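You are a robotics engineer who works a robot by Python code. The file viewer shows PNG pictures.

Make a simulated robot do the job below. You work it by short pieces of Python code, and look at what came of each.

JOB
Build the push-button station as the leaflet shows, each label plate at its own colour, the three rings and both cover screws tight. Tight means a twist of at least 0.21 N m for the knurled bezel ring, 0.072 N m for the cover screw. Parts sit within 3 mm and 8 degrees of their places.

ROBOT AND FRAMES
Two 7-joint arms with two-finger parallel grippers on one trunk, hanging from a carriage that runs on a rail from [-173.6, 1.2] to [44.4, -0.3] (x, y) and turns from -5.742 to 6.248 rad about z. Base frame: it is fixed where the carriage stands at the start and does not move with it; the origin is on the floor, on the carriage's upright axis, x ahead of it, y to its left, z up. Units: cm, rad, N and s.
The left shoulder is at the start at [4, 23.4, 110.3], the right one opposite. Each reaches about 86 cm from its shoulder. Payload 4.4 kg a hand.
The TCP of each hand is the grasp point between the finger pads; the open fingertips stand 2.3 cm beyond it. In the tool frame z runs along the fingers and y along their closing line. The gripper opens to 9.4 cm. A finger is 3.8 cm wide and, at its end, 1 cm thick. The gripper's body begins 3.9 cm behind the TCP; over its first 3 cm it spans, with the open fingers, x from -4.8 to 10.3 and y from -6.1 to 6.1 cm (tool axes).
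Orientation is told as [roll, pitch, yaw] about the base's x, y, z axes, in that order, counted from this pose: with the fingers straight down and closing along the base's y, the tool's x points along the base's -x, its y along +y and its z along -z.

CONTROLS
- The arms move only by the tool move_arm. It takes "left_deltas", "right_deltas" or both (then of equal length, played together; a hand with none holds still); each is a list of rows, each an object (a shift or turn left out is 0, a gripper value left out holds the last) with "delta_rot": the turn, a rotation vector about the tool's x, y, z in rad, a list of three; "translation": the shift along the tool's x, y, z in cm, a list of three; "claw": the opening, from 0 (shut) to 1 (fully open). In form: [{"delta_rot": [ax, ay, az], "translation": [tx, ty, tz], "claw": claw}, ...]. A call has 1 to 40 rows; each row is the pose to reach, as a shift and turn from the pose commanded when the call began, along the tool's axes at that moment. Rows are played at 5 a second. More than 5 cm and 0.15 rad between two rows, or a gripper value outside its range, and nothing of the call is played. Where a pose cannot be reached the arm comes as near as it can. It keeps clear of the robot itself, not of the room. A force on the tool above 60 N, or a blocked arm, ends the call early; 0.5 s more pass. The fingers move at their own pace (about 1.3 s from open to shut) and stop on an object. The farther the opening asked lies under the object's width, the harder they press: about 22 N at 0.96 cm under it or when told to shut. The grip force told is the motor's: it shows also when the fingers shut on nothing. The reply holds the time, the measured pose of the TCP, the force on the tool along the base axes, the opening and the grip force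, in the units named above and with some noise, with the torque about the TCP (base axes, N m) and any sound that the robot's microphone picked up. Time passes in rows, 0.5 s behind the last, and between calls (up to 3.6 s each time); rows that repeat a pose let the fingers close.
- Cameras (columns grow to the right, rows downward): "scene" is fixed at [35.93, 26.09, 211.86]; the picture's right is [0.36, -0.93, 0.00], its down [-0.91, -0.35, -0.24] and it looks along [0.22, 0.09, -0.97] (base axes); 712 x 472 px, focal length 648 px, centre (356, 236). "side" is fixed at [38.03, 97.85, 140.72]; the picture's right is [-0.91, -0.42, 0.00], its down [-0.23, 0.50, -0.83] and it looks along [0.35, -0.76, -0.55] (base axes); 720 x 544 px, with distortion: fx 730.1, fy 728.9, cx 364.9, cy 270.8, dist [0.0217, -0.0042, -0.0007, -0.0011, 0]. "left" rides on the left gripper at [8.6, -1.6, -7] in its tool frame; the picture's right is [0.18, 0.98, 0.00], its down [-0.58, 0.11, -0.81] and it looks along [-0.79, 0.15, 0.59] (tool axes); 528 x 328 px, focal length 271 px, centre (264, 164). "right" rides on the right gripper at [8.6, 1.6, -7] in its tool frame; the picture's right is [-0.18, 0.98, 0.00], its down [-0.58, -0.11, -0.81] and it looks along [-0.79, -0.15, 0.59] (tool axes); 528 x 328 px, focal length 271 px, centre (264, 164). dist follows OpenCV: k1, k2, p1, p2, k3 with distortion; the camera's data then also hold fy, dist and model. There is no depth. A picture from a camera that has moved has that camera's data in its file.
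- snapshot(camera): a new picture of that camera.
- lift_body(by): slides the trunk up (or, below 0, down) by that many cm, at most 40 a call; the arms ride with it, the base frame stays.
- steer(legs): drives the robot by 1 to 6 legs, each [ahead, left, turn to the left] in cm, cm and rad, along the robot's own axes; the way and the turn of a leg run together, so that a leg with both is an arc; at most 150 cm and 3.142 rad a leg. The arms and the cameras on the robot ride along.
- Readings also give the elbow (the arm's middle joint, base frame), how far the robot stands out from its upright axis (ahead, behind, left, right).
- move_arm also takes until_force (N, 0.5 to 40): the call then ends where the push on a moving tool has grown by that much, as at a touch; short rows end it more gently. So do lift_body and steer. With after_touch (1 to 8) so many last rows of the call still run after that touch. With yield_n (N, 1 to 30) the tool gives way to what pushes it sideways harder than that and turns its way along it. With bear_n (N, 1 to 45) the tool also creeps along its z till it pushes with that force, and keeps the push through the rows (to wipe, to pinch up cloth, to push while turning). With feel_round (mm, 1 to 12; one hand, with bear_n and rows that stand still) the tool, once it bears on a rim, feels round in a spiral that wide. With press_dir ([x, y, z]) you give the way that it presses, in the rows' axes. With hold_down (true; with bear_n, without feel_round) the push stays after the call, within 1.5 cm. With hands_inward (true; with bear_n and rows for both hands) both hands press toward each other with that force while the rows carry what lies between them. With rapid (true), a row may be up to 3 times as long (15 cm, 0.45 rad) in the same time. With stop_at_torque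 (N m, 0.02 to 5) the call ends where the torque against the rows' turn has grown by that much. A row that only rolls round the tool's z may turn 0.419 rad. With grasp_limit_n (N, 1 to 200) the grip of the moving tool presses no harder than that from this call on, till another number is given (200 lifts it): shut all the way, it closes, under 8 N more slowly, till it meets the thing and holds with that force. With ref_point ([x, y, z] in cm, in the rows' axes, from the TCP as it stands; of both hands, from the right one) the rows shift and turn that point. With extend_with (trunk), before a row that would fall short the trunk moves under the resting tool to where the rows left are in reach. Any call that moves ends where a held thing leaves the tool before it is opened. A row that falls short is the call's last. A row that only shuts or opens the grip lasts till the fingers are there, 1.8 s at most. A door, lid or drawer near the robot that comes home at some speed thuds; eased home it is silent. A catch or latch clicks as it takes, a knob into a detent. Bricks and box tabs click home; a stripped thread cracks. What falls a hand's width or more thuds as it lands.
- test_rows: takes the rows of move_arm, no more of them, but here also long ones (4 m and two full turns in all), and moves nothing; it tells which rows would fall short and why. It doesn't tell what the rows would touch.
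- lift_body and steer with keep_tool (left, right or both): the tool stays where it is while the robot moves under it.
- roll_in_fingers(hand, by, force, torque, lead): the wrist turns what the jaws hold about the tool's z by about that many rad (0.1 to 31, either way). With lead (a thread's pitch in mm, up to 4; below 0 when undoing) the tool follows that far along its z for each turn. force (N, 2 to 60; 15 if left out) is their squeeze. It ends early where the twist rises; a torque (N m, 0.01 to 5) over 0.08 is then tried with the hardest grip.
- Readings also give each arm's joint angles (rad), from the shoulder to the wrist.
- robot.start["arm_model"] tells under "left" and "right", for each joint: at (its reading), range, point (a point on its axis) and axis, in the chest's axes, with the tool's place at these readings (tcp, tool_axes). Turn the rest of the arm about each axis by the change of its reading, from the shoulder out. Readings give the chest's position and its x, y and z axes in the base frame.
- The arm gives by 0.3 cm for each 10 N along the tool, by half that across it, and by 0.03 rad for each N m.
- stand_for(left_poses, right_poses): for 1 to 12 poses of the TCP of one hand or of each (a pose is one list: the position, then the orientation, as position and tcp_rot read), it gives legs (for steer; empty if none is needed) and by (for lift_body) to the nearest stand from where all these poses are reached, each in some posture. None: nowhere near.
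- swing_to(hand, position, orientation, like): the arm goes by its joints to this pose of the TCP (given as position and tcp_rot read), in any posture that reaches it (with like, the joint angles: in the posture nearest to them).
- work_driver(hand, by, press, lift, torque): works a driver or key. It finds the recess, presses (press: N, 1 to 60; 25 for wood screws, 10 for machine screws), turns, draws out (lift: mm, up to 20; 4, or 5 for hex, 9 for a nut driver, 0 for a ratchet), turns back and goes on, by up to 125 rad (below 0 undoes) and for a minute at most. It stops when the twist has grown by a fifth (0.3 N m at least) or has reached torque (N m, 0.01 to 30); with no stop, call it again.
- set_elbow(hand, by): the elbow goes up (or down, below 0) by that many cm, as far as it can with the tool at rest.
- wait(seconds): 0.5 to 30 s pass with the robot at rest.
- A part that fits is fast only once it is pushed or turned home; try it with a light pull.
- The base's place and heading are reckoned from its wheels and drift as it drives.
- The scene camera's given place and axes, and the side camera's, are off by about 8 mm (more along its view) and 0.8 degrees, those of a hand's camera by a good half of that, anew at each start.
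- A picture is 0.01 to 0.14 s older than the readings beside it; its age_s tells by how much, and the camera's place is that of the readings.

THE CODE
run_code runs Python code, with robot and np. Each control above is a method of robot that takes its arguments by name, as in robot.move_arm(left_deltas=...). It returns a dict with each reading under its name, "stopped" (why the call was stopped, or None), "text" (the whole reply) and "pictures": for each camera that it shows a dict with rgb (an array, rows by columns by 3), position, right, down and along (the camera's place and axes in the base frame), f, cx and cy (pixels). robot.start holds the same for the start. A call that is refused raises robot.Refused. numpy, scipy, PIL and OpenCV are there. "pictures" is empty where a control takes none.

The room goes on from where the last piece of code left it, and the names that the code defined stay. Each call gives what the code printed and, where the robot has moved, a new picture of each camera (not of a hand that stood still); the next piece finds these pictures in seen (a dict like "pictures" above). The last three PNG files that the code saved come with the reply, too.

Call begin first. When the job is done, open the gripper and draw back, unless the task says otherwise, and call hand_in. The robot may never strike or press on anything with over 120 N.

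Request:
begin()

```text
The code runs in /workdir/runs/start0.
t: 0.0
left_position: [37.26, 39.93, 106.67]
left_tcp_rot: [0.0, 0.001, 0.003]
left_wrist_force: [0.0, 0.0, -0.2]
left_ft_torque: [0.02, 0.02, 0.01]
left_gripper_width: 9.42
left_grasp_force: 0.0
left_joint angles: [-0.246, 1.92, 0.431, 2.149, 1.944, -1.522, 0.688]
left_elbow: [10.23, 58.29, 123.29]
right_position: [51.69, 6.59, 111.46]
right_tcp_rot: [0.0, -0.001, 0.0]
right_wrist_force: [1.3, 0.1, -0.1]
right_ft_torque: [0.03, 0.0, 0.0]
right_gripper_width: 9.41
right_grasp_force: 0.1
right_joint angles: [1.747, 0.059, -1.309, 1.333, -1.457, 1.873, -1.827]
right_elbow: [40.82, -22.47, 117.65]
trunk travel left (down, up): [-40.0, 37.0]
robot x, y, heading: [0.13, 0.08, 0.005]
stands out: [56.5, 9.4, 66.3, 30.1]
chest position: [0.07, 0.01, 110.28]
chest axes: [[1.0, 0.0, 0.0], [0.0, 1.0, 0.0], [0.0, 0.0, 1.0]]
at 0 s; pictures: scene, right, left, side
```

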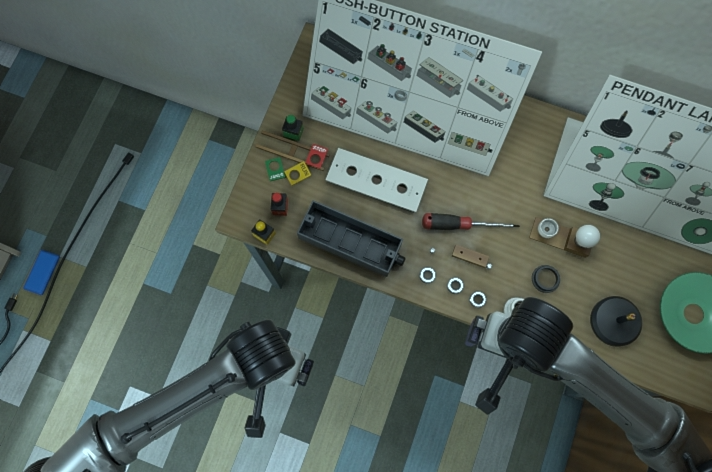

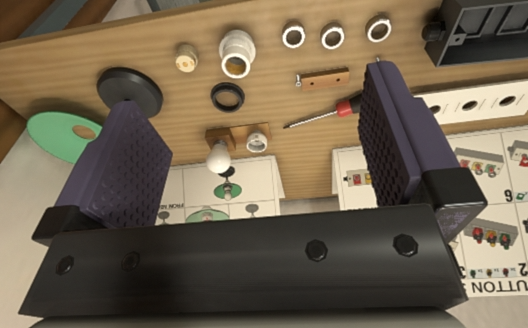

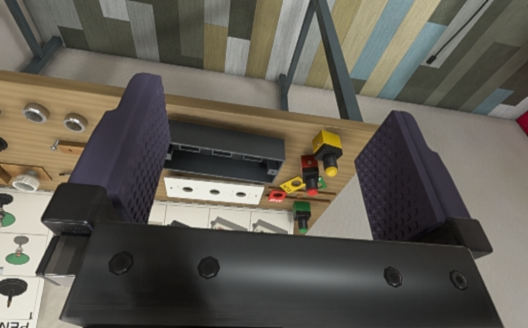

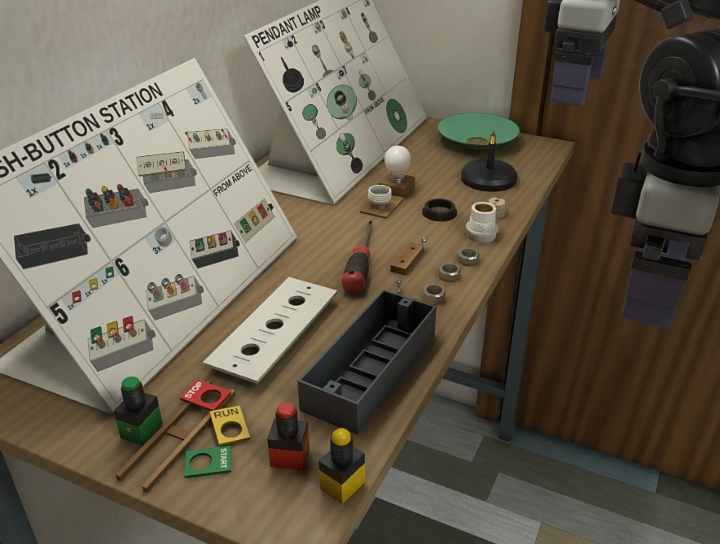

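```python
import numpy as np, cv2, os
from PIL import Image
st=robot.start
print(st.keys())
for k,p in st['pictures'].items():
    print(k,{a:(b if a!='rgb' else b.shape) for a,b in p.items()})
print(st['arm_model'])
def crop(p,x0,y0,x1,y1,s,name):
    im=p['rgb'] if isinstance(p,dict) else p
    c=im[y0:y1,x0:x1]
    c=cv2.resize(c,None,fx=s,fy=s,interpolation=cv2.INTER_CUBIC)
    Image.fromarray(c).save(name)
P=st['pictures']
crop(P['scene'],290,0,560,190,4,'a.png')
crop(P['side'],0,50,310,420,3,'b.png')
crop(P['scene'],230,100,540,330,4,'c.png')
```

```text
dict_keys(['stopped', 'text', 't', 'left_position', 'left_tcp_rot', 'left_wrist_force', 'left_ft_torque', 'left_gripper_width', 'left_grasp_force', 'left_joint angles', 'left_elbow', 'right_position', 'right_tcp_rot', 'right_wrist_force', 'right_ft_torque', 'right_gripper_width', 'right_grasp_force', 'right_joint angles', 'right_elbow', 'trunk travel left (down, up)', 'robot x, y, heading', 'stands out', 'chest position', 'chest axes', 'pictures', 'arm_model'])
scene {'position': array([ 35.93,  26.09, 211.86]), 'right': array([ 0.3616, -0.9323,  0.    ]), 'down': array([-0.9062, -0.3514, -0.2353]), 'along': array([ 0.2193,  0.0851, -0.9719]), 'f': 648.4, 'cx': 356.0, 'cy': 236.0, 'age_s': 0.072, 'rgb': (472, 712, 3)}
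right {'position': array([ 43.13,   8.12, 118.58]), 'right': array([1.844e-01, 9.829e-01, 9.000e-04]), 'down': array([ 0.5828, -0.1101,  0.8052]), 'along': array([ 0.7914, -0.1479, -0.593 ]), 'f': 271.0, 'cx': 264.0, 'cy': 164.0, 'age_s': 0.039, 'rgb': (328, 528, 3)}
left {'position': array([ 28.6 ,  38.07, 113.52]), 'right': array([-1.853e-01,  9.827e-01,  3.000e-04]), 'down': array([0.5822, 0.1095, 0.8057]), 'along': array([ 0.7917,  0.1495, -0.5924]), 'f': 271.0, 'cx': 264.0, 'cy': 164.0, 'age_s': 0.046, 'rgb': (328, 528, 3)}
side {'position': array([ 38.03,  97.85, 140.72]), 'right': array([-0.9061, -0.4231,  0.    ]), 'down': array([-0.2331,  0.4993, -0.8345]), 'along': array([ 0.3531, -0.7561, -0.5511]), 'f': 730.1, 'cx': 364.9, 'cy': 270.8, 'fy': 728.9, 'dist': array([ 0.0217, -0.0042, -0.0007, -0.0011,  0.    ]), 'model': 'radial', 'age_s': 0.096, 'rgb': (544, 720, 3)}
{'left': {'at': [-0.24644, 1.92073, 0.4311, 2.1478, 1.94499, -1.52245, 0.68696], 'range': [[-1.15192, 2.96706], [-0.40143, 2.56563], [-2.56563, 2.56563], [0.03491, 2.51327], [-2.86234, 2.86234], [-2.00713, 2.00713], [-3.00197, 3.00197]], 'point': [[4.0, 16.14, 0.0], [4.0, 23.43, 0.0], [4.94, 33.99, 3.74], [10.19, 58.17, 12.95], [20.12, 53.8, 13.59], [37.23, 39.8, 12.53], [37.24, 39.8, 7.03]], 'axis': [[0.0, -1.0, 0.0], [0.9698, 0.0, -0.2439], [-0.0836, -0.9394, -0.3325], [0.1971, 0.3115, -0.9296], [-0.7731, 0.6325, 0.048], [-0.6332, -0.774, -0.0003], [-0.0005, 0.0, 1.0]], 'slides': [False, False, False, False, False, False, False], 'tcp': [37.24, 39.8, -3.67], 'tool_axes': [[-1.0, -0.0013, -0.0005], [-0.0013, 1.0, 0.0], [0.0005, 0.0, -1.0]]}, 'right': {'at': [1.74638, 0.05899, -1.30935, 1.33256, -1.45787, 1.87344, -1.82823], 'range': [[-1.15192, 2.96706], [-0.40143, 2.56563], [-2.56563, 2.56563], [0.03491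, 2.51327], [-2.86234, 2.86234], [-2.00713, 2.00713], [-3.00197, 3.00197]], 'point': [[4.0, -16.14, 0.0], [4.0, -23.44, 0.0], [15.04, -24.1, 1.96], [40.84, -22.63, 7.36], [46.35, -13.91, 10.8], [51.72, 6.53, 17.4], [51.72, 6.53, 11.9]], 'axis': [[0.0, -1.0, 0.0], [0.1747, 0.0, -0.9846], [0.9829, -0.059, 0.1744], [-0.1838, -0.258, 0.9485], [0.2426, 0.9232, 0.2982], [-0.9672, 0.254, 0.0005], [-0.0005, 0.0002, -1.0]], 'slides': [False, False, False, False, False, False, False], 'tcp': [51.71, 6.53, 1.2], 'tool_axes': [[-1.0, -0.0005, 0.0005], [-0.0005, 1.0, 0.0002], [-0.0005, 0.0002, -1.0]]}}
at 0 s; pictures: a.png, b.png, c.png
```

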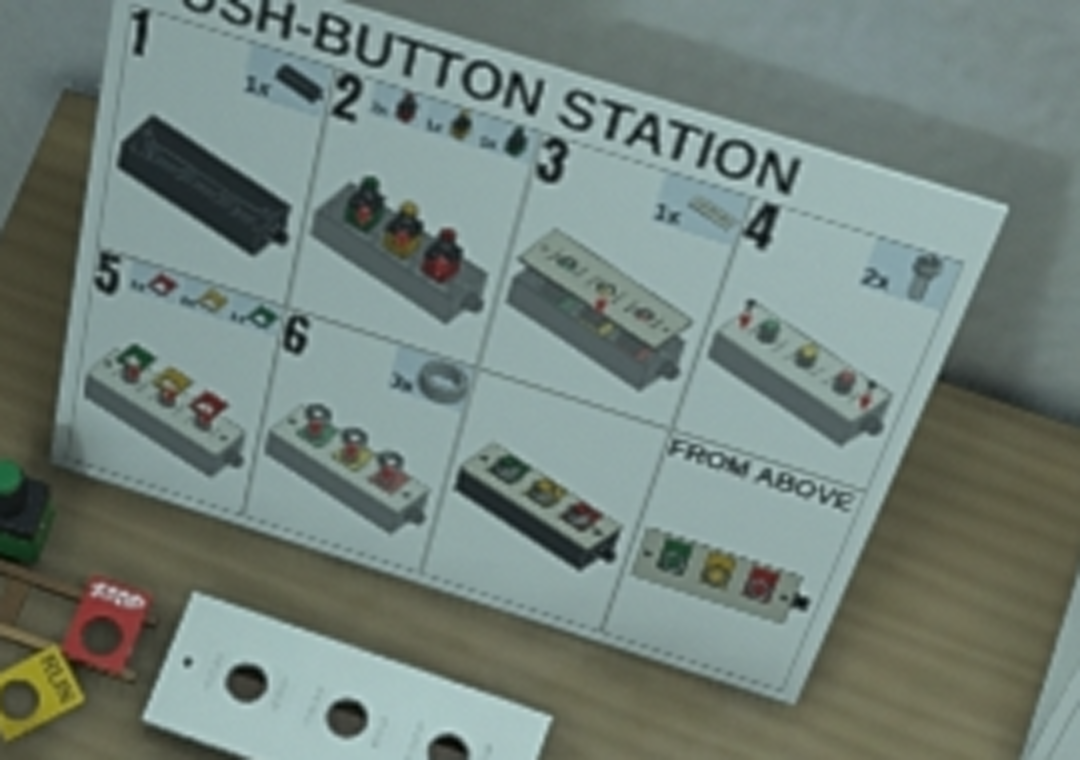

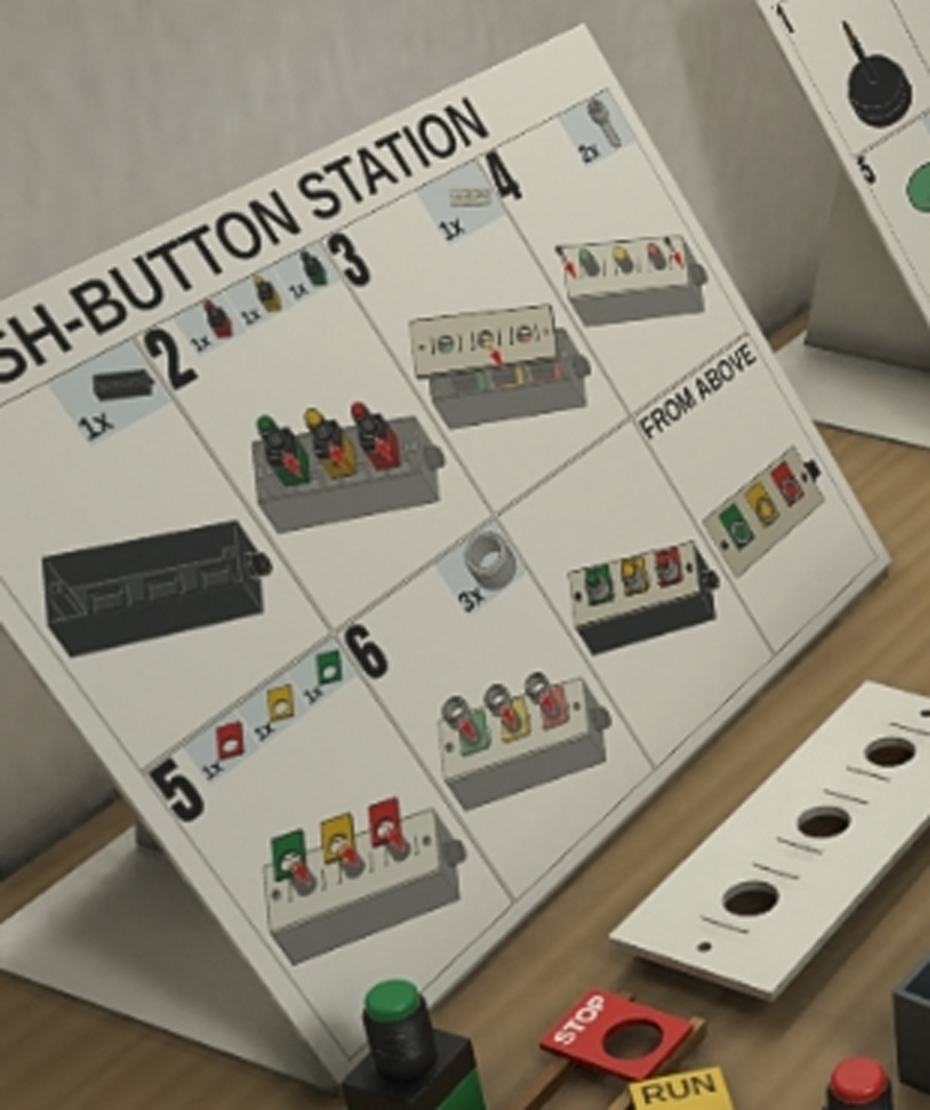

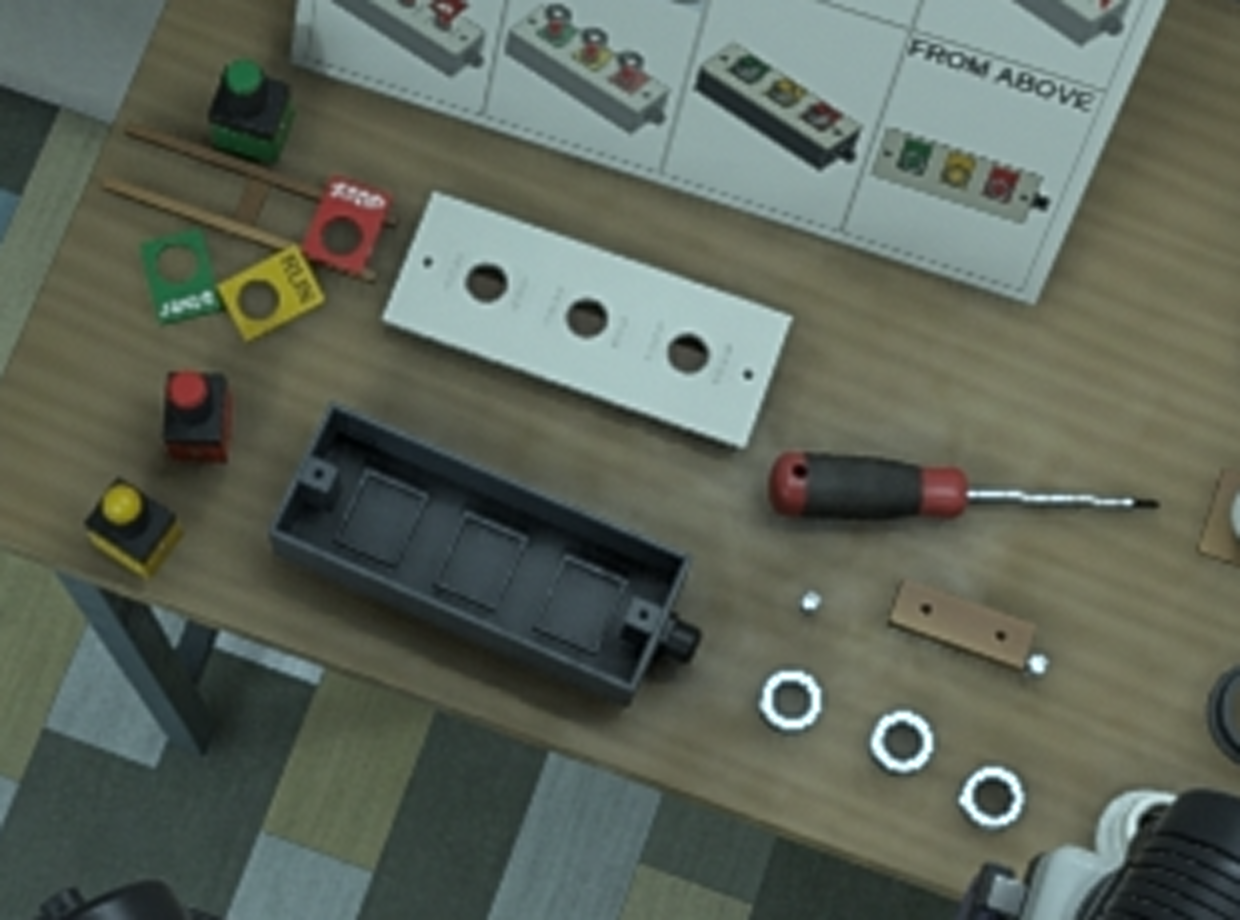

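```python
from scipy.spatial.transform import Rotation as Rot
np.set_printoptions(precision=3,suppress=True,linewidth=150)
def ray(p,u,v):
    fy=p.get('fy',p['f'])
    if 'dist' in p:
        K=np.array([[p['f'],0,p['cx']],[0,fy,p['cy']],[0,0,1]])
        x,y=cv2.undistortPoints(np.array([[[u,v]]],float),K,np.array(p['dist']))[0,0]
    else:
        x,y=(u-p['cx'])/p['f'],(v-p['cy'])/fy
    d=x*np.array(p['right'])+y*np.array(p['down'])+np.array(p['along'])
    return np.array(p['position'],float),d/np.linalg.norm(d)
def onz(p,u,v,z):
    o,d=ray(p,u,v); return o+d*(z-o[2])/d[2]
def proj(p,X):
    X=np.atleast_2d(X)-np.array(p['position'])
    x=X@p['right'];y=X@p['down'];z=X@p['along']
    x=x/z;y=y/z
    if 'dist' in p:
        k1,k2,p1,p2,k3=p['dist'];r2=x*x+y*y
        rad=1+k1*r2+k2*r2**2+k3*r2**3
        x,y=x*rad+2*p1*x*y+p2*(r2+2*x*x),y*rad+p1*(r2+2*y*y)+2*p2*x*y
    return np.stack([p['cx']+p['f']*x,p['cy']+p.get('fy',p['f'])*y],1).squeeze()
def tri(obs):
    A=np.zeros((3,3));b=np.zeros(3);rs=[]
    for p,u,v in obs:
        o,d=ray(p,u,v);M=np.eye(3)-np.outer(d,d);A+=M;b+=M@o;rs.append((o,M))
    X=np.linalg.solve(A,b)
    return X,[round(float(np.linalg.norm(M@(X-o))),2) for o,M in rs]
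sc=P['scene'];sd=P['side']
def C(u,v): return (sc,230+u/4-0.375,100+v/4-0.375)
pts={'green top':[C(243,75),(sd,131,382)],
'red top':[C(186,388),(sd,287,409)],
'yel top':[C(120,502),(sd,341,437)],
'cov h1':[C(486,283),(sd,250,349.5)],
'cov h2':[C(586,317),(sd,274.5,324)],
'cov h3':[C(688,353),(sd,296.5,300.5)],
'cov c1':[C(432,193),(sd,203.5,362)],
'cov c2':[C(384,318),(sd,257,380)],
'cov c3':[C(792,317),(sd,289,277)],
'cov c4':[C(745,447),(sd,338,290)],
'box c1':[C(333,404),(sd,299,381)],
'box c2':[C(272,537),(sd,356,402)],
'box c3':[C(690,555),(sd,387,290)],
'box c4':[C(632,693),(sd,437,305)],
'ring1':[C(791,700),(sd,434,290)],
'ring2':[C(902,741),(sd,450,268)],
'ring3':[C(992,797),(sd,469,253)],
'screw1':[C(810,601),(sd,398,280)],
'screw2':[C(1038,663),(sd,423.5,239)],
'stop':[C(342,236),(sd,211,396)],
'run':[C(258,298),(sd,231,429)],
'start':[C(177,264),(sd,202,461)],
'tip':[C(1158,503),(sd,370,221)],
}
for k,o in pts.items(): print(k,*tri(o))
crop(sd,100,260,460,520,3,'a.png')
crop(sd,320,180,530,330,5,'b.png')
```

```text
green top [81.615 57.992 91.19 ] [0.63, 0.63]
red top [65.776 54.355 90.707] [0.79, 0.79]
yel top [59.485 55.145 90.388] [0.88, 0.88]
cov h1 [77.617 43.323 85.724] [0.67, 0.67]
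cov h2 [77.688 37.845 85.669] [0.58, 0.58]
cov h3 [77.77  32.294 85.587] [0.56, 0.56]
cov c1 [81.056 47.688 85.975] [0.64, 0.64]
cov c2 [73.998 47.505 85.744] [0.71, 0.71]
cov c3 [81.443 27.979 85.584] [0.49, 0.49]
cov c4 [74.102 27.845 85.528] [0.5, 0.5]
box c1 [68.302 47.817 87.99 ] [0.77, 0.77]
box c2 [61.176 48.081 87.944] [1.05, 1.05]
box c3 [67.042 28.393 88.026] [0.34, 0.34]
box c4 [59.913 28.679 87.965] [0.67, 0.67]
ring1 [62.992 21.226 84.602] [0.58, 0.58]
ring2 [62.912 15.383 84.719] [0.48, 0.48]
ring3 [61.851 10.305 84.614] [0.43, 0.43]
screw1 [67.892 22.08  85.34 ] [0.57, 0.57]
screw2 [68.89  10.412 85.246] [0.42, 0.42]
stop [77.512 51.315 85.202] [0.71, 0.71]
run [73.001 54.18  84.753] [0.77, 0.77]
start [73.272 58.882 84.551] [0.79, 0.79]
tip [79.133  7.214 84.22 ] [0.33, 0.33]
at 0 s; pictures: a.png, b.png
```

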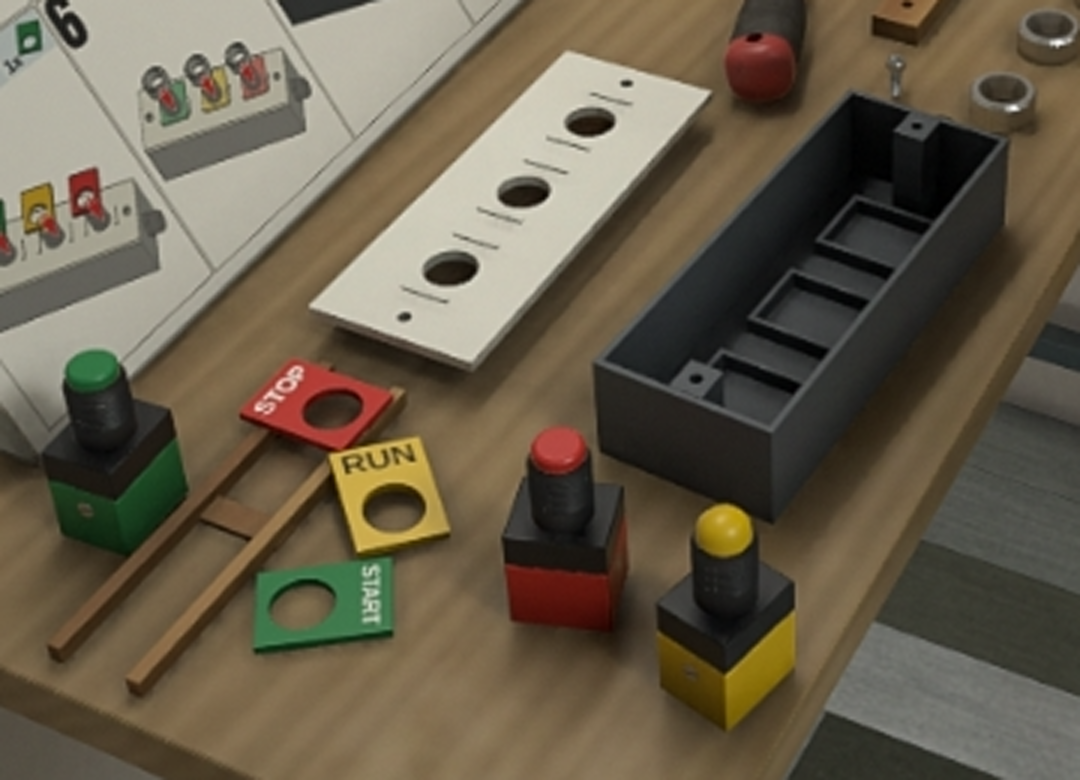

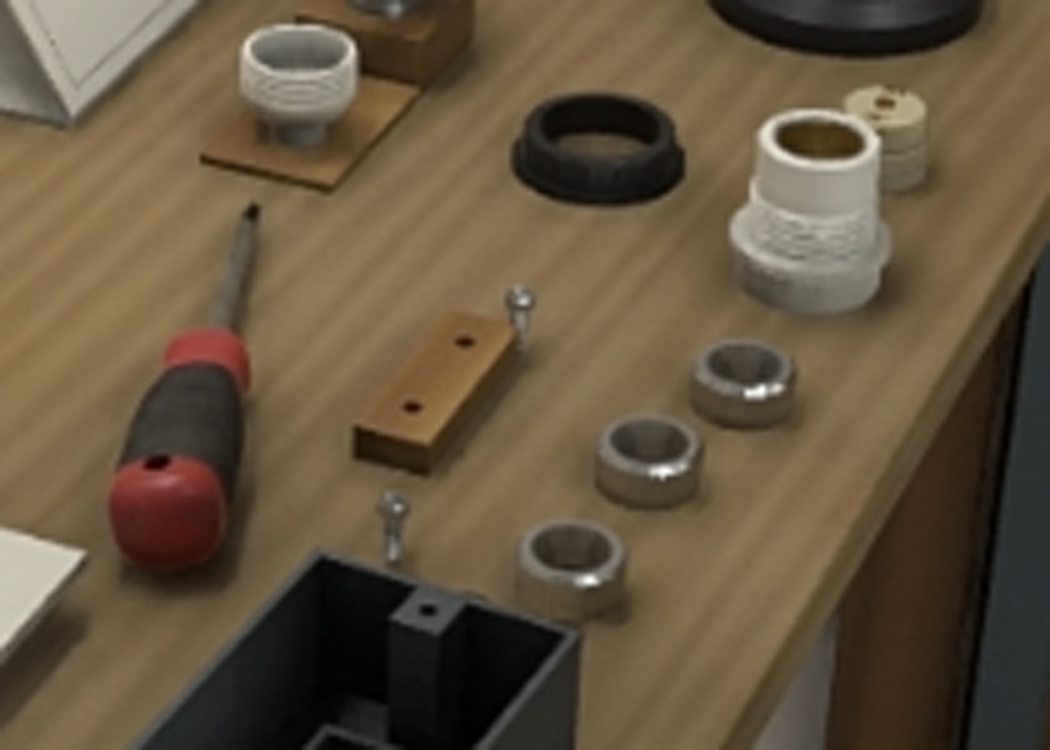

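```python
R0=np.diag([-1.,1,-1])
def rpy2R(r): return Rot.from_euler('xyz',r).as_matrix()@R0
def R2rpy(R): return Rot.from_matrix(R@R0.T).as_euler('xyz')
def Ryaw(y,pitch=0,roll=0): return rpy2R([roll,pitch,y])
S=dict(st)
def upd(r):
    global S
    for k,v in r.items():
        if k not in('pictures',): S[k]=v
    return r
def pose(h): return np.array(S[h+'_position'],float),rpy2R(S[h+'_tcp_rot'])
L=[]
for i in range(6):
    r=upd(robot.wait(seconds=0.5)); L.append(np.r_[r['left_position'],r['left_tcp_rot'],r['left_wrist_force'],r['left_ft_torque'],r['left_gripper_width']])
print(np.array(L)); print(r['text'])
r=robot.snapshot(camera='left'); print(r['text']); print(r.keys())
print(robot.stand_for(left_poses=[[81.6,58,92,0,0,0],[64,38,90,0,0,0],[73,59,86,0,0,2.0],[64,38,90,0,0,1.57]],right_poses=[[64,47,110,0,0,0],[64,30,90,0,0,1.57],[62,10,86,0,0,0],[75,18,86,0,0,1.57]])['text'])
```

```text
[[ 37.27   39.93  106.67    0.      0.001   0.003   0.7    -0.8     0.1    -0.01    0.01    0.01    9.42 ]
 [ 37.26   39.93  106.67    0.      0.001   0.003   0.2     0.1    -0.8     0.     -0.02   -0.03    9.42 ]
 [ 37.26   39.93  106.67    0.      0.001   0.003  -0.2     0.3    -0.1     0.     -0.01    0.01    9.42 ]
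 [ 37.26   39.93  106.67    0.      0.001   0.003  -0.5    -1.     -0.4     0.01   -0.01   -0.05    9.42 ]
 [ 37.26   39.93  106.67    0.      0.001   0.003  -0.4    -0.3    -0.8     0.02    0.      0.      9.42 ]
 [ 37.26   39.93  106.67    0.      0.001   0.003   0.     -0.1     0.2     0.01    0.01   -0.01    9.42 ]]
t: 3.1
left_position: [37.26, 39.93, 106.67]
left_tcp_rot: [0.0, 0.001, 0.003]
left_wrist_force: [0.0, -0.1, 0.2]
left_mean force: [0.06, -0.01, -0.3]
left_ft_torque: [0.01, 0.01, -0.01]
left_gripper_width: 9.42
left_grasp_force: 0.0
left_joint angles: [-0.246, 1.922, 0.431, 2.149, 1.944, -1.522, 0.688]
left_elbow: [10.3, 57.97, 123.47]
right_position: [51.69, 6.59, 111.45]
right_tcp_rot: [0.0, -0.001, 0.0]
right_wrist_force: [-0.5, 0.4, -0.1]
right_mean force: [-0.34, 0.19, -0.08]
right_ft_torque: [0.01, -0.01, -0.01]
right_gripper_width: 9.41
right_grasp_force: 0.0
right_joint angles: [1.747, 0.059, -1.309, 1.333, -1.457, 1.873, -1.827]
right_elbow: [40.82, -22.47, 117.65]
trunk travel left (down, up): [-40.0, 37.0]
robot x, y, heading: [0.13, 0.08, 0.005]
stands out: [56.5, 9.4, 66.3, 30.1]
chest position: [0.07, 0.01, 110.28]
chest axes: [[1.0, 0.0, 0.0], [0.0, 1.0, 0.0], [0.0, 0.0, 1.0]]
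taken
dict_keys(['stopped', 'text', 'taken', 'pictures'])
legs: None
by: None
at 3 s; pictures: scene, side
```

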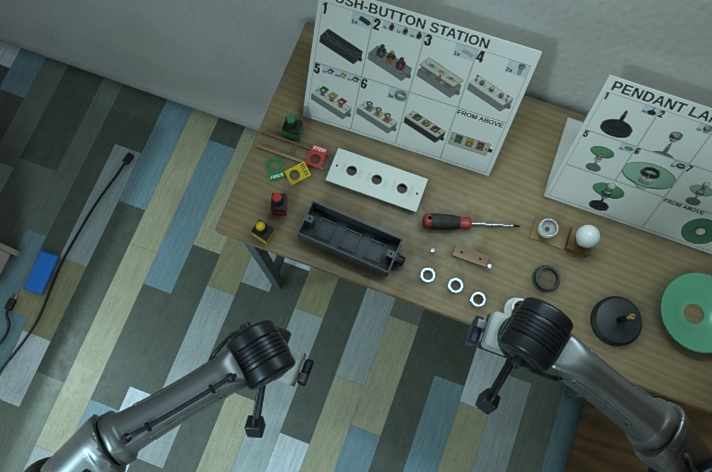

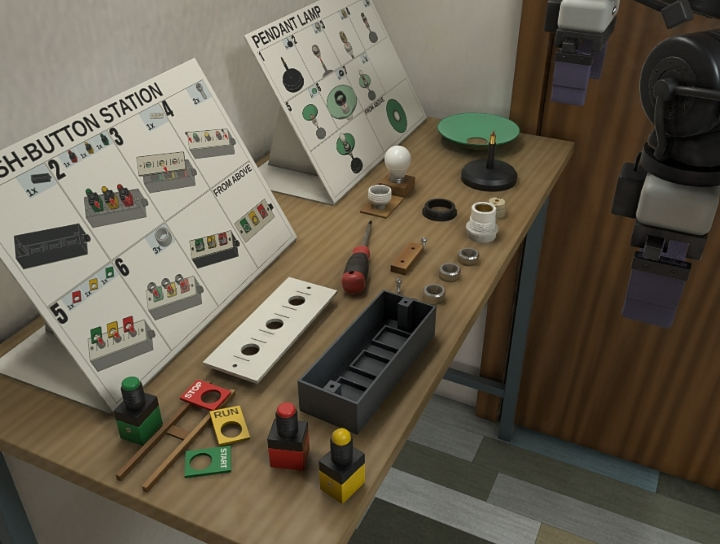

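```python
from scipy.optimize import least_squares
AM=st['arm_model']
def fk_chest(h,q,allp=False):
    m=AM[h];R=np.eye(3);t=np.zeros(3);ps=[]
    for i in range(7):
        a=np.array(m['axis'][i]);a=a/np.linalg.norm(a);p=np.array(m['point'][i])
        ps.append(R@p+t)
        Ri=Rot.from_rotvec(a*(q[i]-m['at'][i])).as_matrix()
        t=t+R@(p-Ri@p);R=R@Ri
    pos=R@np.array(m['tcp'])+t;Rt=R@np.array(m['tool_axes']).T
    return (pos,Rt,np.array(ps)) if allp else (pos,Rt)
def chestT(stand):
    x,y,hd,z=stand
    return np.array([x,y,z]),Rot.from_euler('z',hd).as_matrix()
def ik(h,pos,R,stand,q0=None,margin=0.08,n=1):
    c,Rc=chestT(stand);pc=Rc.T@(np.array(pos)-c);Rr=Rc.T@R
    rg=np.array(AM[h]['range']);lo=rg[:,0]+margin;hi=rg[:,1]-margin
    best=None
    for k in range(n):
        qq=np.array(q0 if (q0 is not None and k==0) else np.random.uniform(lo,hi))
        qq=np.clip(qq,lo+1e-3,hi-1e-3);qi=qq.copy()
        def f(q):
            p,Rt=fk_chest(h,q)
            return np.r_[p-pc,20*Rot.from_matrix(Rt@Rr.T).as_rotvec(),0.02*(q-qi)]
        s=least_squares(f,qq,bounds=(lo,hi),max_nfev=60)
        e=np.linalg.norm(s.fun[:6])
        if best is None or e<best[0]: best=(e,s.x)
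        if e<0.05: break
    return best
qL=S['left_joint angles'];qR=S['right_joint angles']
TL=[([81.6,58,90],0),([73,59,86],0.3),([73,59,86],2.0),([64,44,89],0),([64,32,89],0),([64,38,88],1.57),([64,38,88],-1.57),([77.6,38,86],1.57),([59.5,55,90],0.8),([64,47,107],0),([68,22,87],0),([69,10,87],0)]
TR=[([64,47,107],0),([64,30,107],0),([64,30,87],1.57),([62,10,86],0),([75,18,86],1.57),([64,44,90],0),([64,44,90],1.57),([68,22,87],0),([77.6,38,86],1.57)]
import time;t0=time.time()
for stand in [(20,0,0.7,110),(25,0,0.6,110),(30,0,0.7,115),(25,0,0.8,120)]:
    print(stand,[round(ik('left',p,Ryaw(y),stand,qL)[0],1) for p,y in TL],[round(ik('right',p,Ryaw(y),stand,qR)[0],1) for p,y in TR])
print(time.time()-t0)
```

```text
(20, 0, 0.7, 110) [np.float64(29.6), np.float64(23.8), np.float64(23.8), np.float64(16.3), np.float64(19.4), np.float64(18.0), np.float64(18.0), np.float64(29.4), np.float64(11.4), np.float64(12.3), np.float64(27.0), np.float64(33.7)] [np.float64(0.0), np.float64(0.0), np.float64(0.0), np.float64(0.0), np.float64(1.3), np.float64(0.0), np.float64(1.4), np.float64(0.0), np.float64(5.2)]
(25, 0, 0.6, 110) [np.float64(20.8), np.float64(15.4), np.float64(15.4), np.float64(8.4), np.float64(12.2), np.float64(10.4), np.float64(10.4), np.float64(21.1), np.float64(3.5), np.float64(4.1), np.float64(20.1), np.float64(27.3)] [np.float64(0.6), np.float64(0.0), np.float64(0.0), np.float64(0.0), np.float64(0.0), np.float64(0.0), np.float64(0.8), np.float64(0.0), np.float64(4.3)]
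(30, 0, 0.7, 115) [np.float64(23.0), np.float64(18.1), np.float64(18.1), np.float64(10.9), np.float64(14.5), np.float64(12.9), np.float64(12.9), np.float64(23.6), np.float64(6.1), np.float64(4.8), np.float64(22.4), np.float64(29.5)] [np.float64(0.0), np.float64(0.0), np.float64(0.0), np.float64(0.0), np.float64(0.0), np.float64(0.0), np.float64(0.0), np.float64(0.0), np.float64(1.2)]
(25, 0, 0.8, 120) [np.float64(33.7), np.float64(28.7), np.float64(28.7), np.float64(20.9), np.float64(23.8), np.float64(22.6), np.float64(22.6), np.float64(33.9), np.float64(16.2), np.float64(13.8), np.float64(31.3), np.float64(37.7)] [np.float64(0.0), np.float64(0.0), np.float64(0.0), np.float64(0.0), np.float64(0.0), np.float64(0.0), np.float64(0.0), np.float64(0.0), np.float64(2.4)]
4.331960916519165
at 3 s; pictures: none, as the robot has not moved
```

```python
t0=time.time()
for stand in [(25,0,0.6,110),(32,0,0.6,115)]:
    print(stand)
    for p,y in TL:
        e,q=ik('left',p,Ryaw(y),stand,qR,n=6); print('L',p,y,round(e,1),q.round(2),fk_chest('left',q,True)[2][3].round(0))
    for p,y in TR:
        e,q=ik('right',p,Ryaw(y),stand,qR,n=6); print('R',p,y,round(e,1),q.round(2),fk_chest('right',q,True)[2][3].round(0))
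print(time.time()-t0)
```

```text
(25, 0, 0.6, 110)
L [81.6, 58, 90] 0 4.4 [ 1.56 -0.03 -2.06  0.18  2.04 -1.34 -0.41] [41. 20. -2.]
L [73, 59, 86] 0.3 0.0 [ 1.3   0.15 -0.84  0.5   0.84 -1.64 -0.07] [41. 27. -8.]
L [73, 59, 86] 2.0 0.0 [ 1.44  0.2  -1.48  0.5  -1.69  1.49 -1.45] [41. 28. -5.]
L [64, 44, 89] 0 0.0 [ 1.43  0.55 -1.5   1.57 -1.69  1.57 -2.72] [37. 40. -4.]
L [64, 32, 89] 0 0.0 [ 1.43  0.4  -1.52  1.73 -1.7   1.59 -2.42] [39. 35. -5.]
L [64, 38, 88] 1.57 0.0 [ 1.36  0.48 -1.44  1.66 -1.76  1.62 -1.01] [38. 38. -7.]
L [64, 38, 88] -1.57 0.0 [ 1.92  0.33 -2.25  1.66 -1.24  1.02  2.09] [39. 33. 11.]
L [77.6, 38, 86] 1.57 0.0 [ 1.41  0.1  -1.5   0.95 -1.74  1.53 -1.32] [41. 24. -6.]
L [59.5, 55, 90] 0.8 0.0 [ 1.43  0.73 -1.45  1.49 -1.68  1.58 -2.18] [34. 46. -4.]
L [64, 47, 107] 0 0.0 [ 1.65  0.53 -1.32  1.45 -1.53  1.87 -2.81] [38. 40.  4.]
L [68, 22, 87] 0 0.0 [ 1.41  0.15 -1.57  1.6  -1.73  1.56 -2.29] [41. 26. -6.]
L [69, 10, 87] 0 0.0 [ 1.42 -0.11 -1.59  1.5  -1.72  1.55 -2.12] [40. 16. -6.]
R [64, 47, 107] 0 0.6 [ 1.81 -0.32 -1.57  0.64  1.76 -1.69  1.57] [38. -9.  8.]
R [64, 30, 107] 0 0.0 [ 1.69  0.2  -1.35  1.58 -1.45  1.81 -1.13] [ 41. -28.   5.]
R [64, 30, 87] 1.57 0.0 [ 1.42  0.23 -1.57  1.63 -1.72  1.54 -2.7 ] [ 41. -29.  -5.]
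R [62, 10, 86] 0 0.0 [ 1.25  0.7  -1.48  2.29 -1.83  1.64 -0.97] [ 33. -45.  -9.]
R [75, 18, 86] 1.57 0.0 [ 1.51  0.6  -1.72  1.78 -1.65  1.41 -2.92] [ 37. -42.  -2.]
R [64, 44, 90] 0 0.0 [ 1.47 -0.18 -1.51  0.95 -1.7   1.57 -1.42] [ 40. -14.  -4.]
R [64, 44, 90] 1.57 0.0 [ 1.29 -0.22 -1.16  0.95  1.06 -1.77  0.09] [ 39. -12.  -9.]
R [68, 22, 87] 0 0.0 [ 1.34  0.46 -1.47  1.83 -1.77  1.62 -1.18] [ 38. -37.  -8.]
R [77.6, 38, 86] 1.57 0.0 [ 1.67 -0.06 -2.14  0.86  2.05 -1.22 -0.17] [ 41. -19.   2.]
(32, 0, 0.6, 115)
L [81.6, 58, 90] 0 0.0 [ 1.36 -0.07  0.18  0.18 -0.19 -1.54 -0.57] [41. 22. -5.]
L [73, 59, 86] 0.3 0.0 [ 1.67 -0.32  2.3   1.    1.06  1.06  2.34] [40. 14.  2.]
L [73, 59, 86] 2.0 0.0 [ 1.32  0.49 -1.46  1.   -1.75  1.44 -1.24] [37. 38. -8.]
L [64, 44, 89] 0 0.0 [ 1.36  0.71 -1.56  1.8  -1.75  1.48 -2.65] [34. 46. -6.]
L [64, 32, 89] 0 0.0 [ 1.35  0.54 -1.59  1.96 -1.8   1.52 -2.31] [37. 40. -7.]
L [64, 38, 88] 1.57 0.0 [ 1.24  0.63 -1.45  1.89 -1.85  1.58 -0.93] [ 34.  43. -10.]
L [64, 38, 88] -1.57 0.0 [ 1.24  0.63 -1.45  1.89  1.29 -1.58 -0.93] [ 34.  43. -10.]
L [77.6, 38, 86] 1.57 0.0 [ 1.3   0.3  -1.5   1.31 -1.82  1.5  -1.16] [ 39.  32. -10.]
L [59.5, 55, 90] 0.8 0.0 [ 1.34  0.9  -1.5   1.7  -1.72  1.48 -2.14] [29. 51. -6.]
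L [64, 47, 107] 0 0.0 [ 1.56  0.73 -1.32  1.75 -1.53  1.81 -2.71] [34. 46.  0.]
L [68, 22, 87] 0 0.0 [ 1.33  0.27 -1.64  1.84 -1.83  1.51 -2.15] [40. 30. -9.]
L [69, 10, 87] 0 0.0 [ 1.33 -0.02 -1.68  1.75 -1.83  1.52 -1.95] [40. 20. -9.]
R [64, 47, 107] 0 0.2 [ 1.74 -0.32 -1.57  0.87  1.72 -1.62  1.8 ] [38. -9.  6.]
R [64, 30, 107] 0 0.0 [ 1.61  0.13 -1.39  1.73 -1.5   1.75 -0.93] [ 41. -25.   2.]
R [64, 30, 87] 1.57 0.0 [ 1.36  0.14 -1.67  1.7  -1.79  1.48 -2.53] [ 41. -26.  -8.]
R [62, 10, 86] 0 0.0 [ 1.09  0.57 -1.54  2.36 -2.02  1.68 -0.79] [ 33. -41. -15.]
R [75, 18, 86] 1.57 0.0 [ 1.35  0.55 -1.66  1.91 -1.82  1.44 -2.73] [ 37. -40.  -8.]
R [64, 44, 90] 0 0.0 [ 1.38 -0.22 -1.56  1.06 -1.76  1.53 -1.26] [ 39. -12.  -7.]
R [64, 44, 90] 1.57 0.0 [ 1.41 -0.22 -1.61  1.06 -1.71  1.49 -2.82] [ 39. -12.  -6.]
R [68, 22, 87] 0 0.0 [ 1.22  0.38 -1.52  1.93 -1.9   1.61 -1.01] [ 38. -35. -12.]
R [77.6, 38, 86] 1.57 0.0 [ 1.59 -0.04 -2.04  1.06  1.83 -1.17  0.08] [ 41. -19.  -1.]
6.076004981994629
at 3 s; pictures: none, as the robot has not moved
```

```python
pts={'L1 topright':[(sc,543,52),(sd,195,58)],
'L1 botright':[(sc,489,175),(sd,297,238)],
'L1 botleft':[(sc,303,116),(sd,113,413)],
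'L2 topleft':[(sc,610,75),(sd,244,35)],
'L2 botleft':[(sc,544,195),(sd,333,204)],
'bulb':[(sc,587,236),(sd,398,159)],
'rod top':[(sc,634,316),(sd,493,131)],
'holder':[(sc,548,227),(sd,379,189)],
'blk ring':[(sc,546,278),(sd,439,206)],
'green dish':[(sc,694,314),(sd,479,139)],
'left tip':[(sc,0,0),(sd,650,322)],
}
for k,o in pts.items(): print(k,*tri(o))
for u,v in [(216,232),(305,22),(470,320),(712,400)]: print('table',onz(sc,u,v,83.4))
print(onz(sd,482,236,83.4),onz(sd,497,216,83.4))
crop(sd,520,0,720,340,3,'a.png')
crop(sc,190,290,600,472,3,'b.png')
```

```text
L1 topright [101.711  16.621 109.497] [0.1, 0.1]
L1 botright [87.147 16.327 84.054] [0.25, 0.25]
L1 botleft [85.641 57.481 84.775] [0.8, 0.8]
L2 topleft [101.584   4.524 109.619] [0.06, 0.06]
L2 botleft [87.146  4.385 84.051] [0.27, 0.27]
bulb [79.857 -4.957 89.622] [0.14, 0.14]
rod top [ 67.43  -16.652  92.312] [0.14, 0.14]
holder [79.845  2.238 87.35 ] [0.34, 0.34]
blk ring [70.652 -0.993 84.783] [0.4, 0.4]
green dish [ 73.833 -30.366  84.468] [0.15, 0.15]
left tip [ 50.923  86.517 137.772] [13.66, 13.66]
table [55.364 64.288 83.4  ]
table [106.312  65.509  83.4  ]
table [57.137 10.155 83.4  ]
table [ 59.423 -38.133  83.4  ]
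[62.572  2.807 83.4  ] [62.29  -4.268 83.4  ]
at 3 s; pictures: a.png, b.png
```

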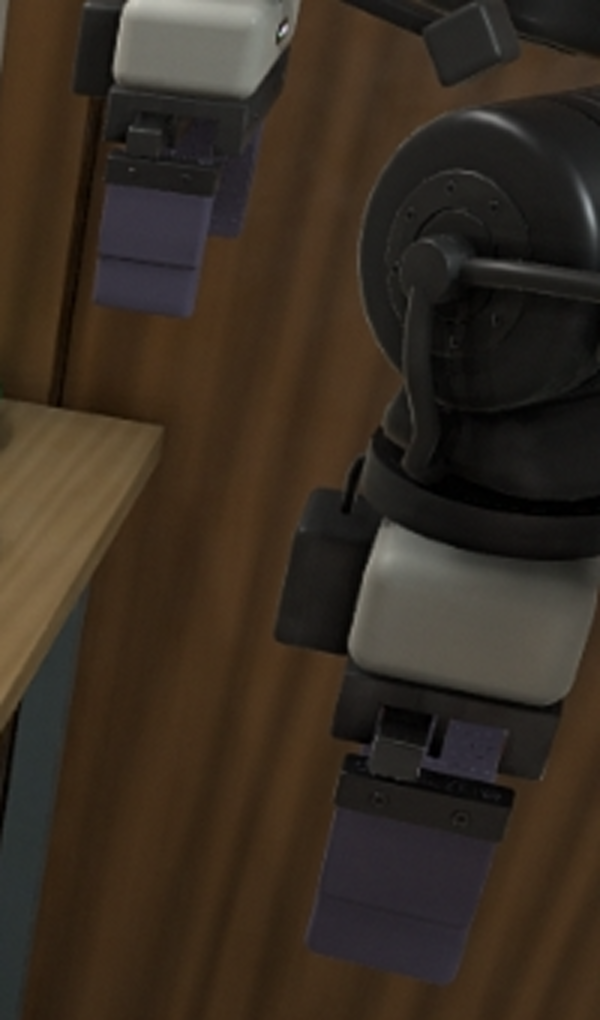

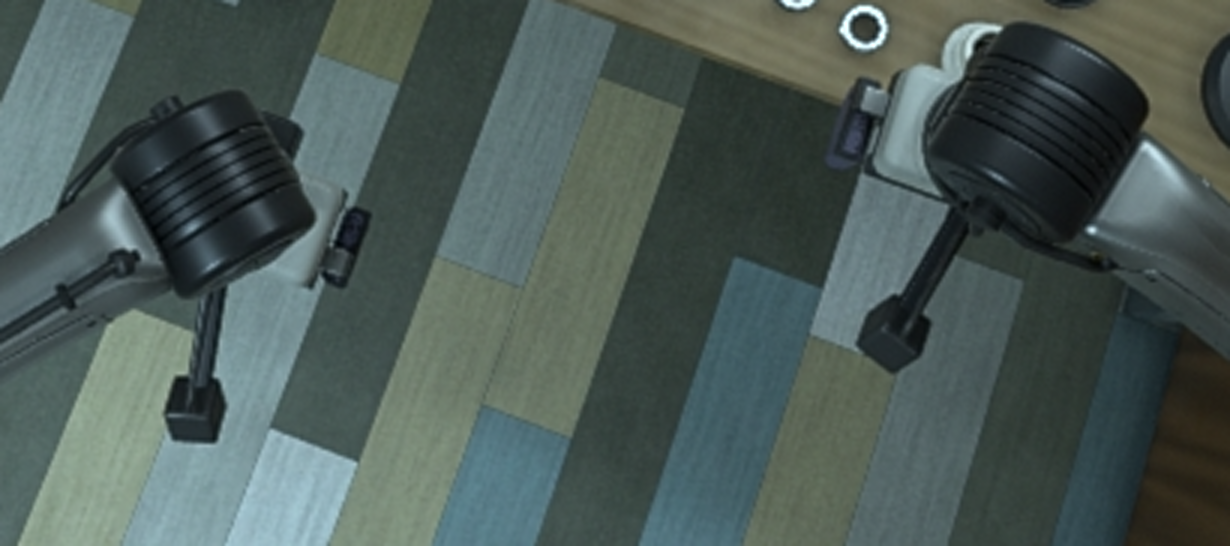

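```python
def brief(r,hs=('left','right')):
    out=f"t={r.get('t')} stopped={r.get('stopped')}"
    for h in hs:
        out+=f"\n {h}: p={r[h+'_position']} rot={r[h+'_tcp_rot']} F={r[h+'_wrist_force']} meanF={r.get(h+'_mean force')} T={r[h+'_ft_torque']} w={r[h+'_gripper_width']} g={r[h+'_grasp_force']}\n    q={r[h+'_joint angles']} elbow={r[h+'_elbow']}"
    known=('t','left_','right_','trunk','robot x','stands','chest')
    ex=[l for l in r['text'].split('\n') if not l.startswith(('t:',)+known[1:])]
    if ex: out+="\n  * "+" | ".join(ex)
    print(out)
r=upd(robot.lift_body(by=12));brief(r)
stand=(0,0,0,122.3)
e,q=ik('left',[42,36,118],Ryaw(0),stand,[1.36,0.9,-1.5,1.9,1.35,-1.5,0.7]);print(e,q)
r=upd(robot.swing_to(hand='left',position=[42,36,118],orientation=[0,0,0],like=list(q)));brief(r)
```

```text
t=5.1 stopped=None
 left: p=[37.26, 39.75, 118.54] rot=[0.0, 0.001, 0.003] F=[0.5, 0.5, -0.3] meanF=None T=[0.03, 0.03, 0.02] w=9.42 g=0.1
    q=[-0.246, 1.92, 0.429, 2.15, 1.943, -1.52, 0.688] elbow=[10.31, 58.16, 135.24]
 right: p=[51.69, 6.49, 123.46] rot=[0.0, 0.001, 0.0] F=[-0.4, 0.2, 0.8] meanF=None T=[0.01, 0.0, -0.02] w=9.41 g=0.1
    q=[1.744, 0.059, -1.307, 1.333, -1.461, 1.874, -1.827] elbow=[40.65, -22.7, 129.56]
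1.2291588097021884e-05 [ 1.652  1.222 -1.304  2.055  1.76  -1.859  0.864]
t=9.9 stopped=None
 left: p=[42.03, 36.12, 117.85] rot=[-0.001, 0.001, 0.004] F=[0.5, 0.2, -1.4] meanF=None T=[-0.02, 0.01, -0.01] w=9.42 g=0.1
    q=[1.532, 1.215, -1.176, 2.059, 1.735, -1.892, 0.873] elbow=[19.79, 57.25, 123.06]
 right: p=[51.74, 6.53, 123.42] rot=[0.002, -0.001, 0.0] F=[0.3, 0.8, -1.9] meanF=None T=[0.01, -0.02, -0.02] w=9.41 g=0.0
    q=[1.738, 0.061, -1.312, 1.34, -1.464, 1.868, -1.826] elbow=[40.93, -22.87, 129.66]
at 10 s; pictures: scene, right, left, side
```

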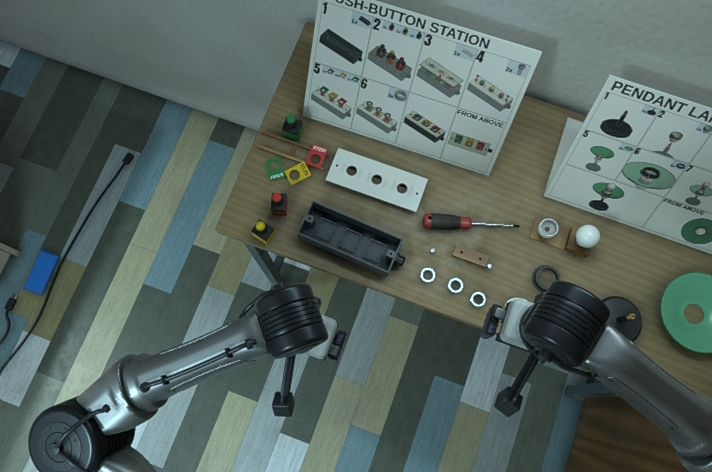

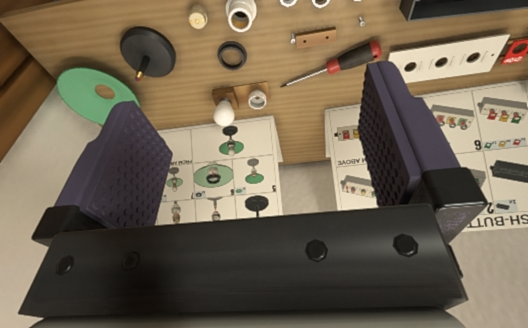

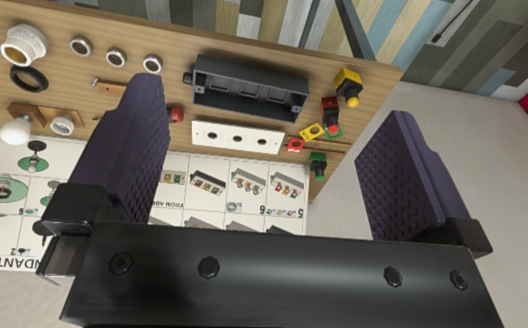

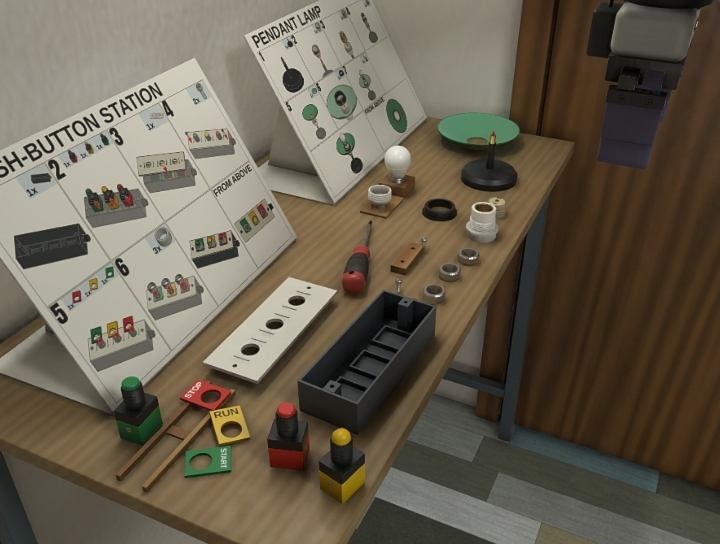

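```python
r=upd(robot.steer(legs=[[35,0,0],[0,0,0.55]]));brief(r);print(r['robot x, y, heading'],r['chest position'],r['chest axes'],r['stands out'])
```

```text
t=13.9 stopped=None
 left: p=[52.16, 52.45, 117.75] rot=[-0.002, -0.001, 0.552] F=[-0.8, -0.6, -0.1] meanF=None T=[0.03, 0.02, -0.01] w=9.42 g=0.0
    q=[1.543, 1.215, -1.185, 2.059, 1.737, -1.89, 0.873] elbow=[22.11, 59.37, 123.28]
 right: p=[75.93, 32.31, 123.28] rot=[0.0, 0.0, 0.553] F=[0.5, 0.6, 0.1] meanF=None T=[-0.02, 0.02, 0.0] w=9.41 g=0.1
    q=[1.738, 0.061, -1.309, 1.34, -1.464, 1.871, -1.826] elbow=[82.11, 1.76, 129.69]
[35.1, 0.05, 0.552] [35.23, -0.21, 122.5] [[0.8522, 0.5232, 0.0001], [-0.5232, 0.8522, -0.0001], [-0.0001, 0.0, 1.0]] [56.5, 9.4, 65.2, 30.1]
at 14 s; pictures: scene, right, left, side
```

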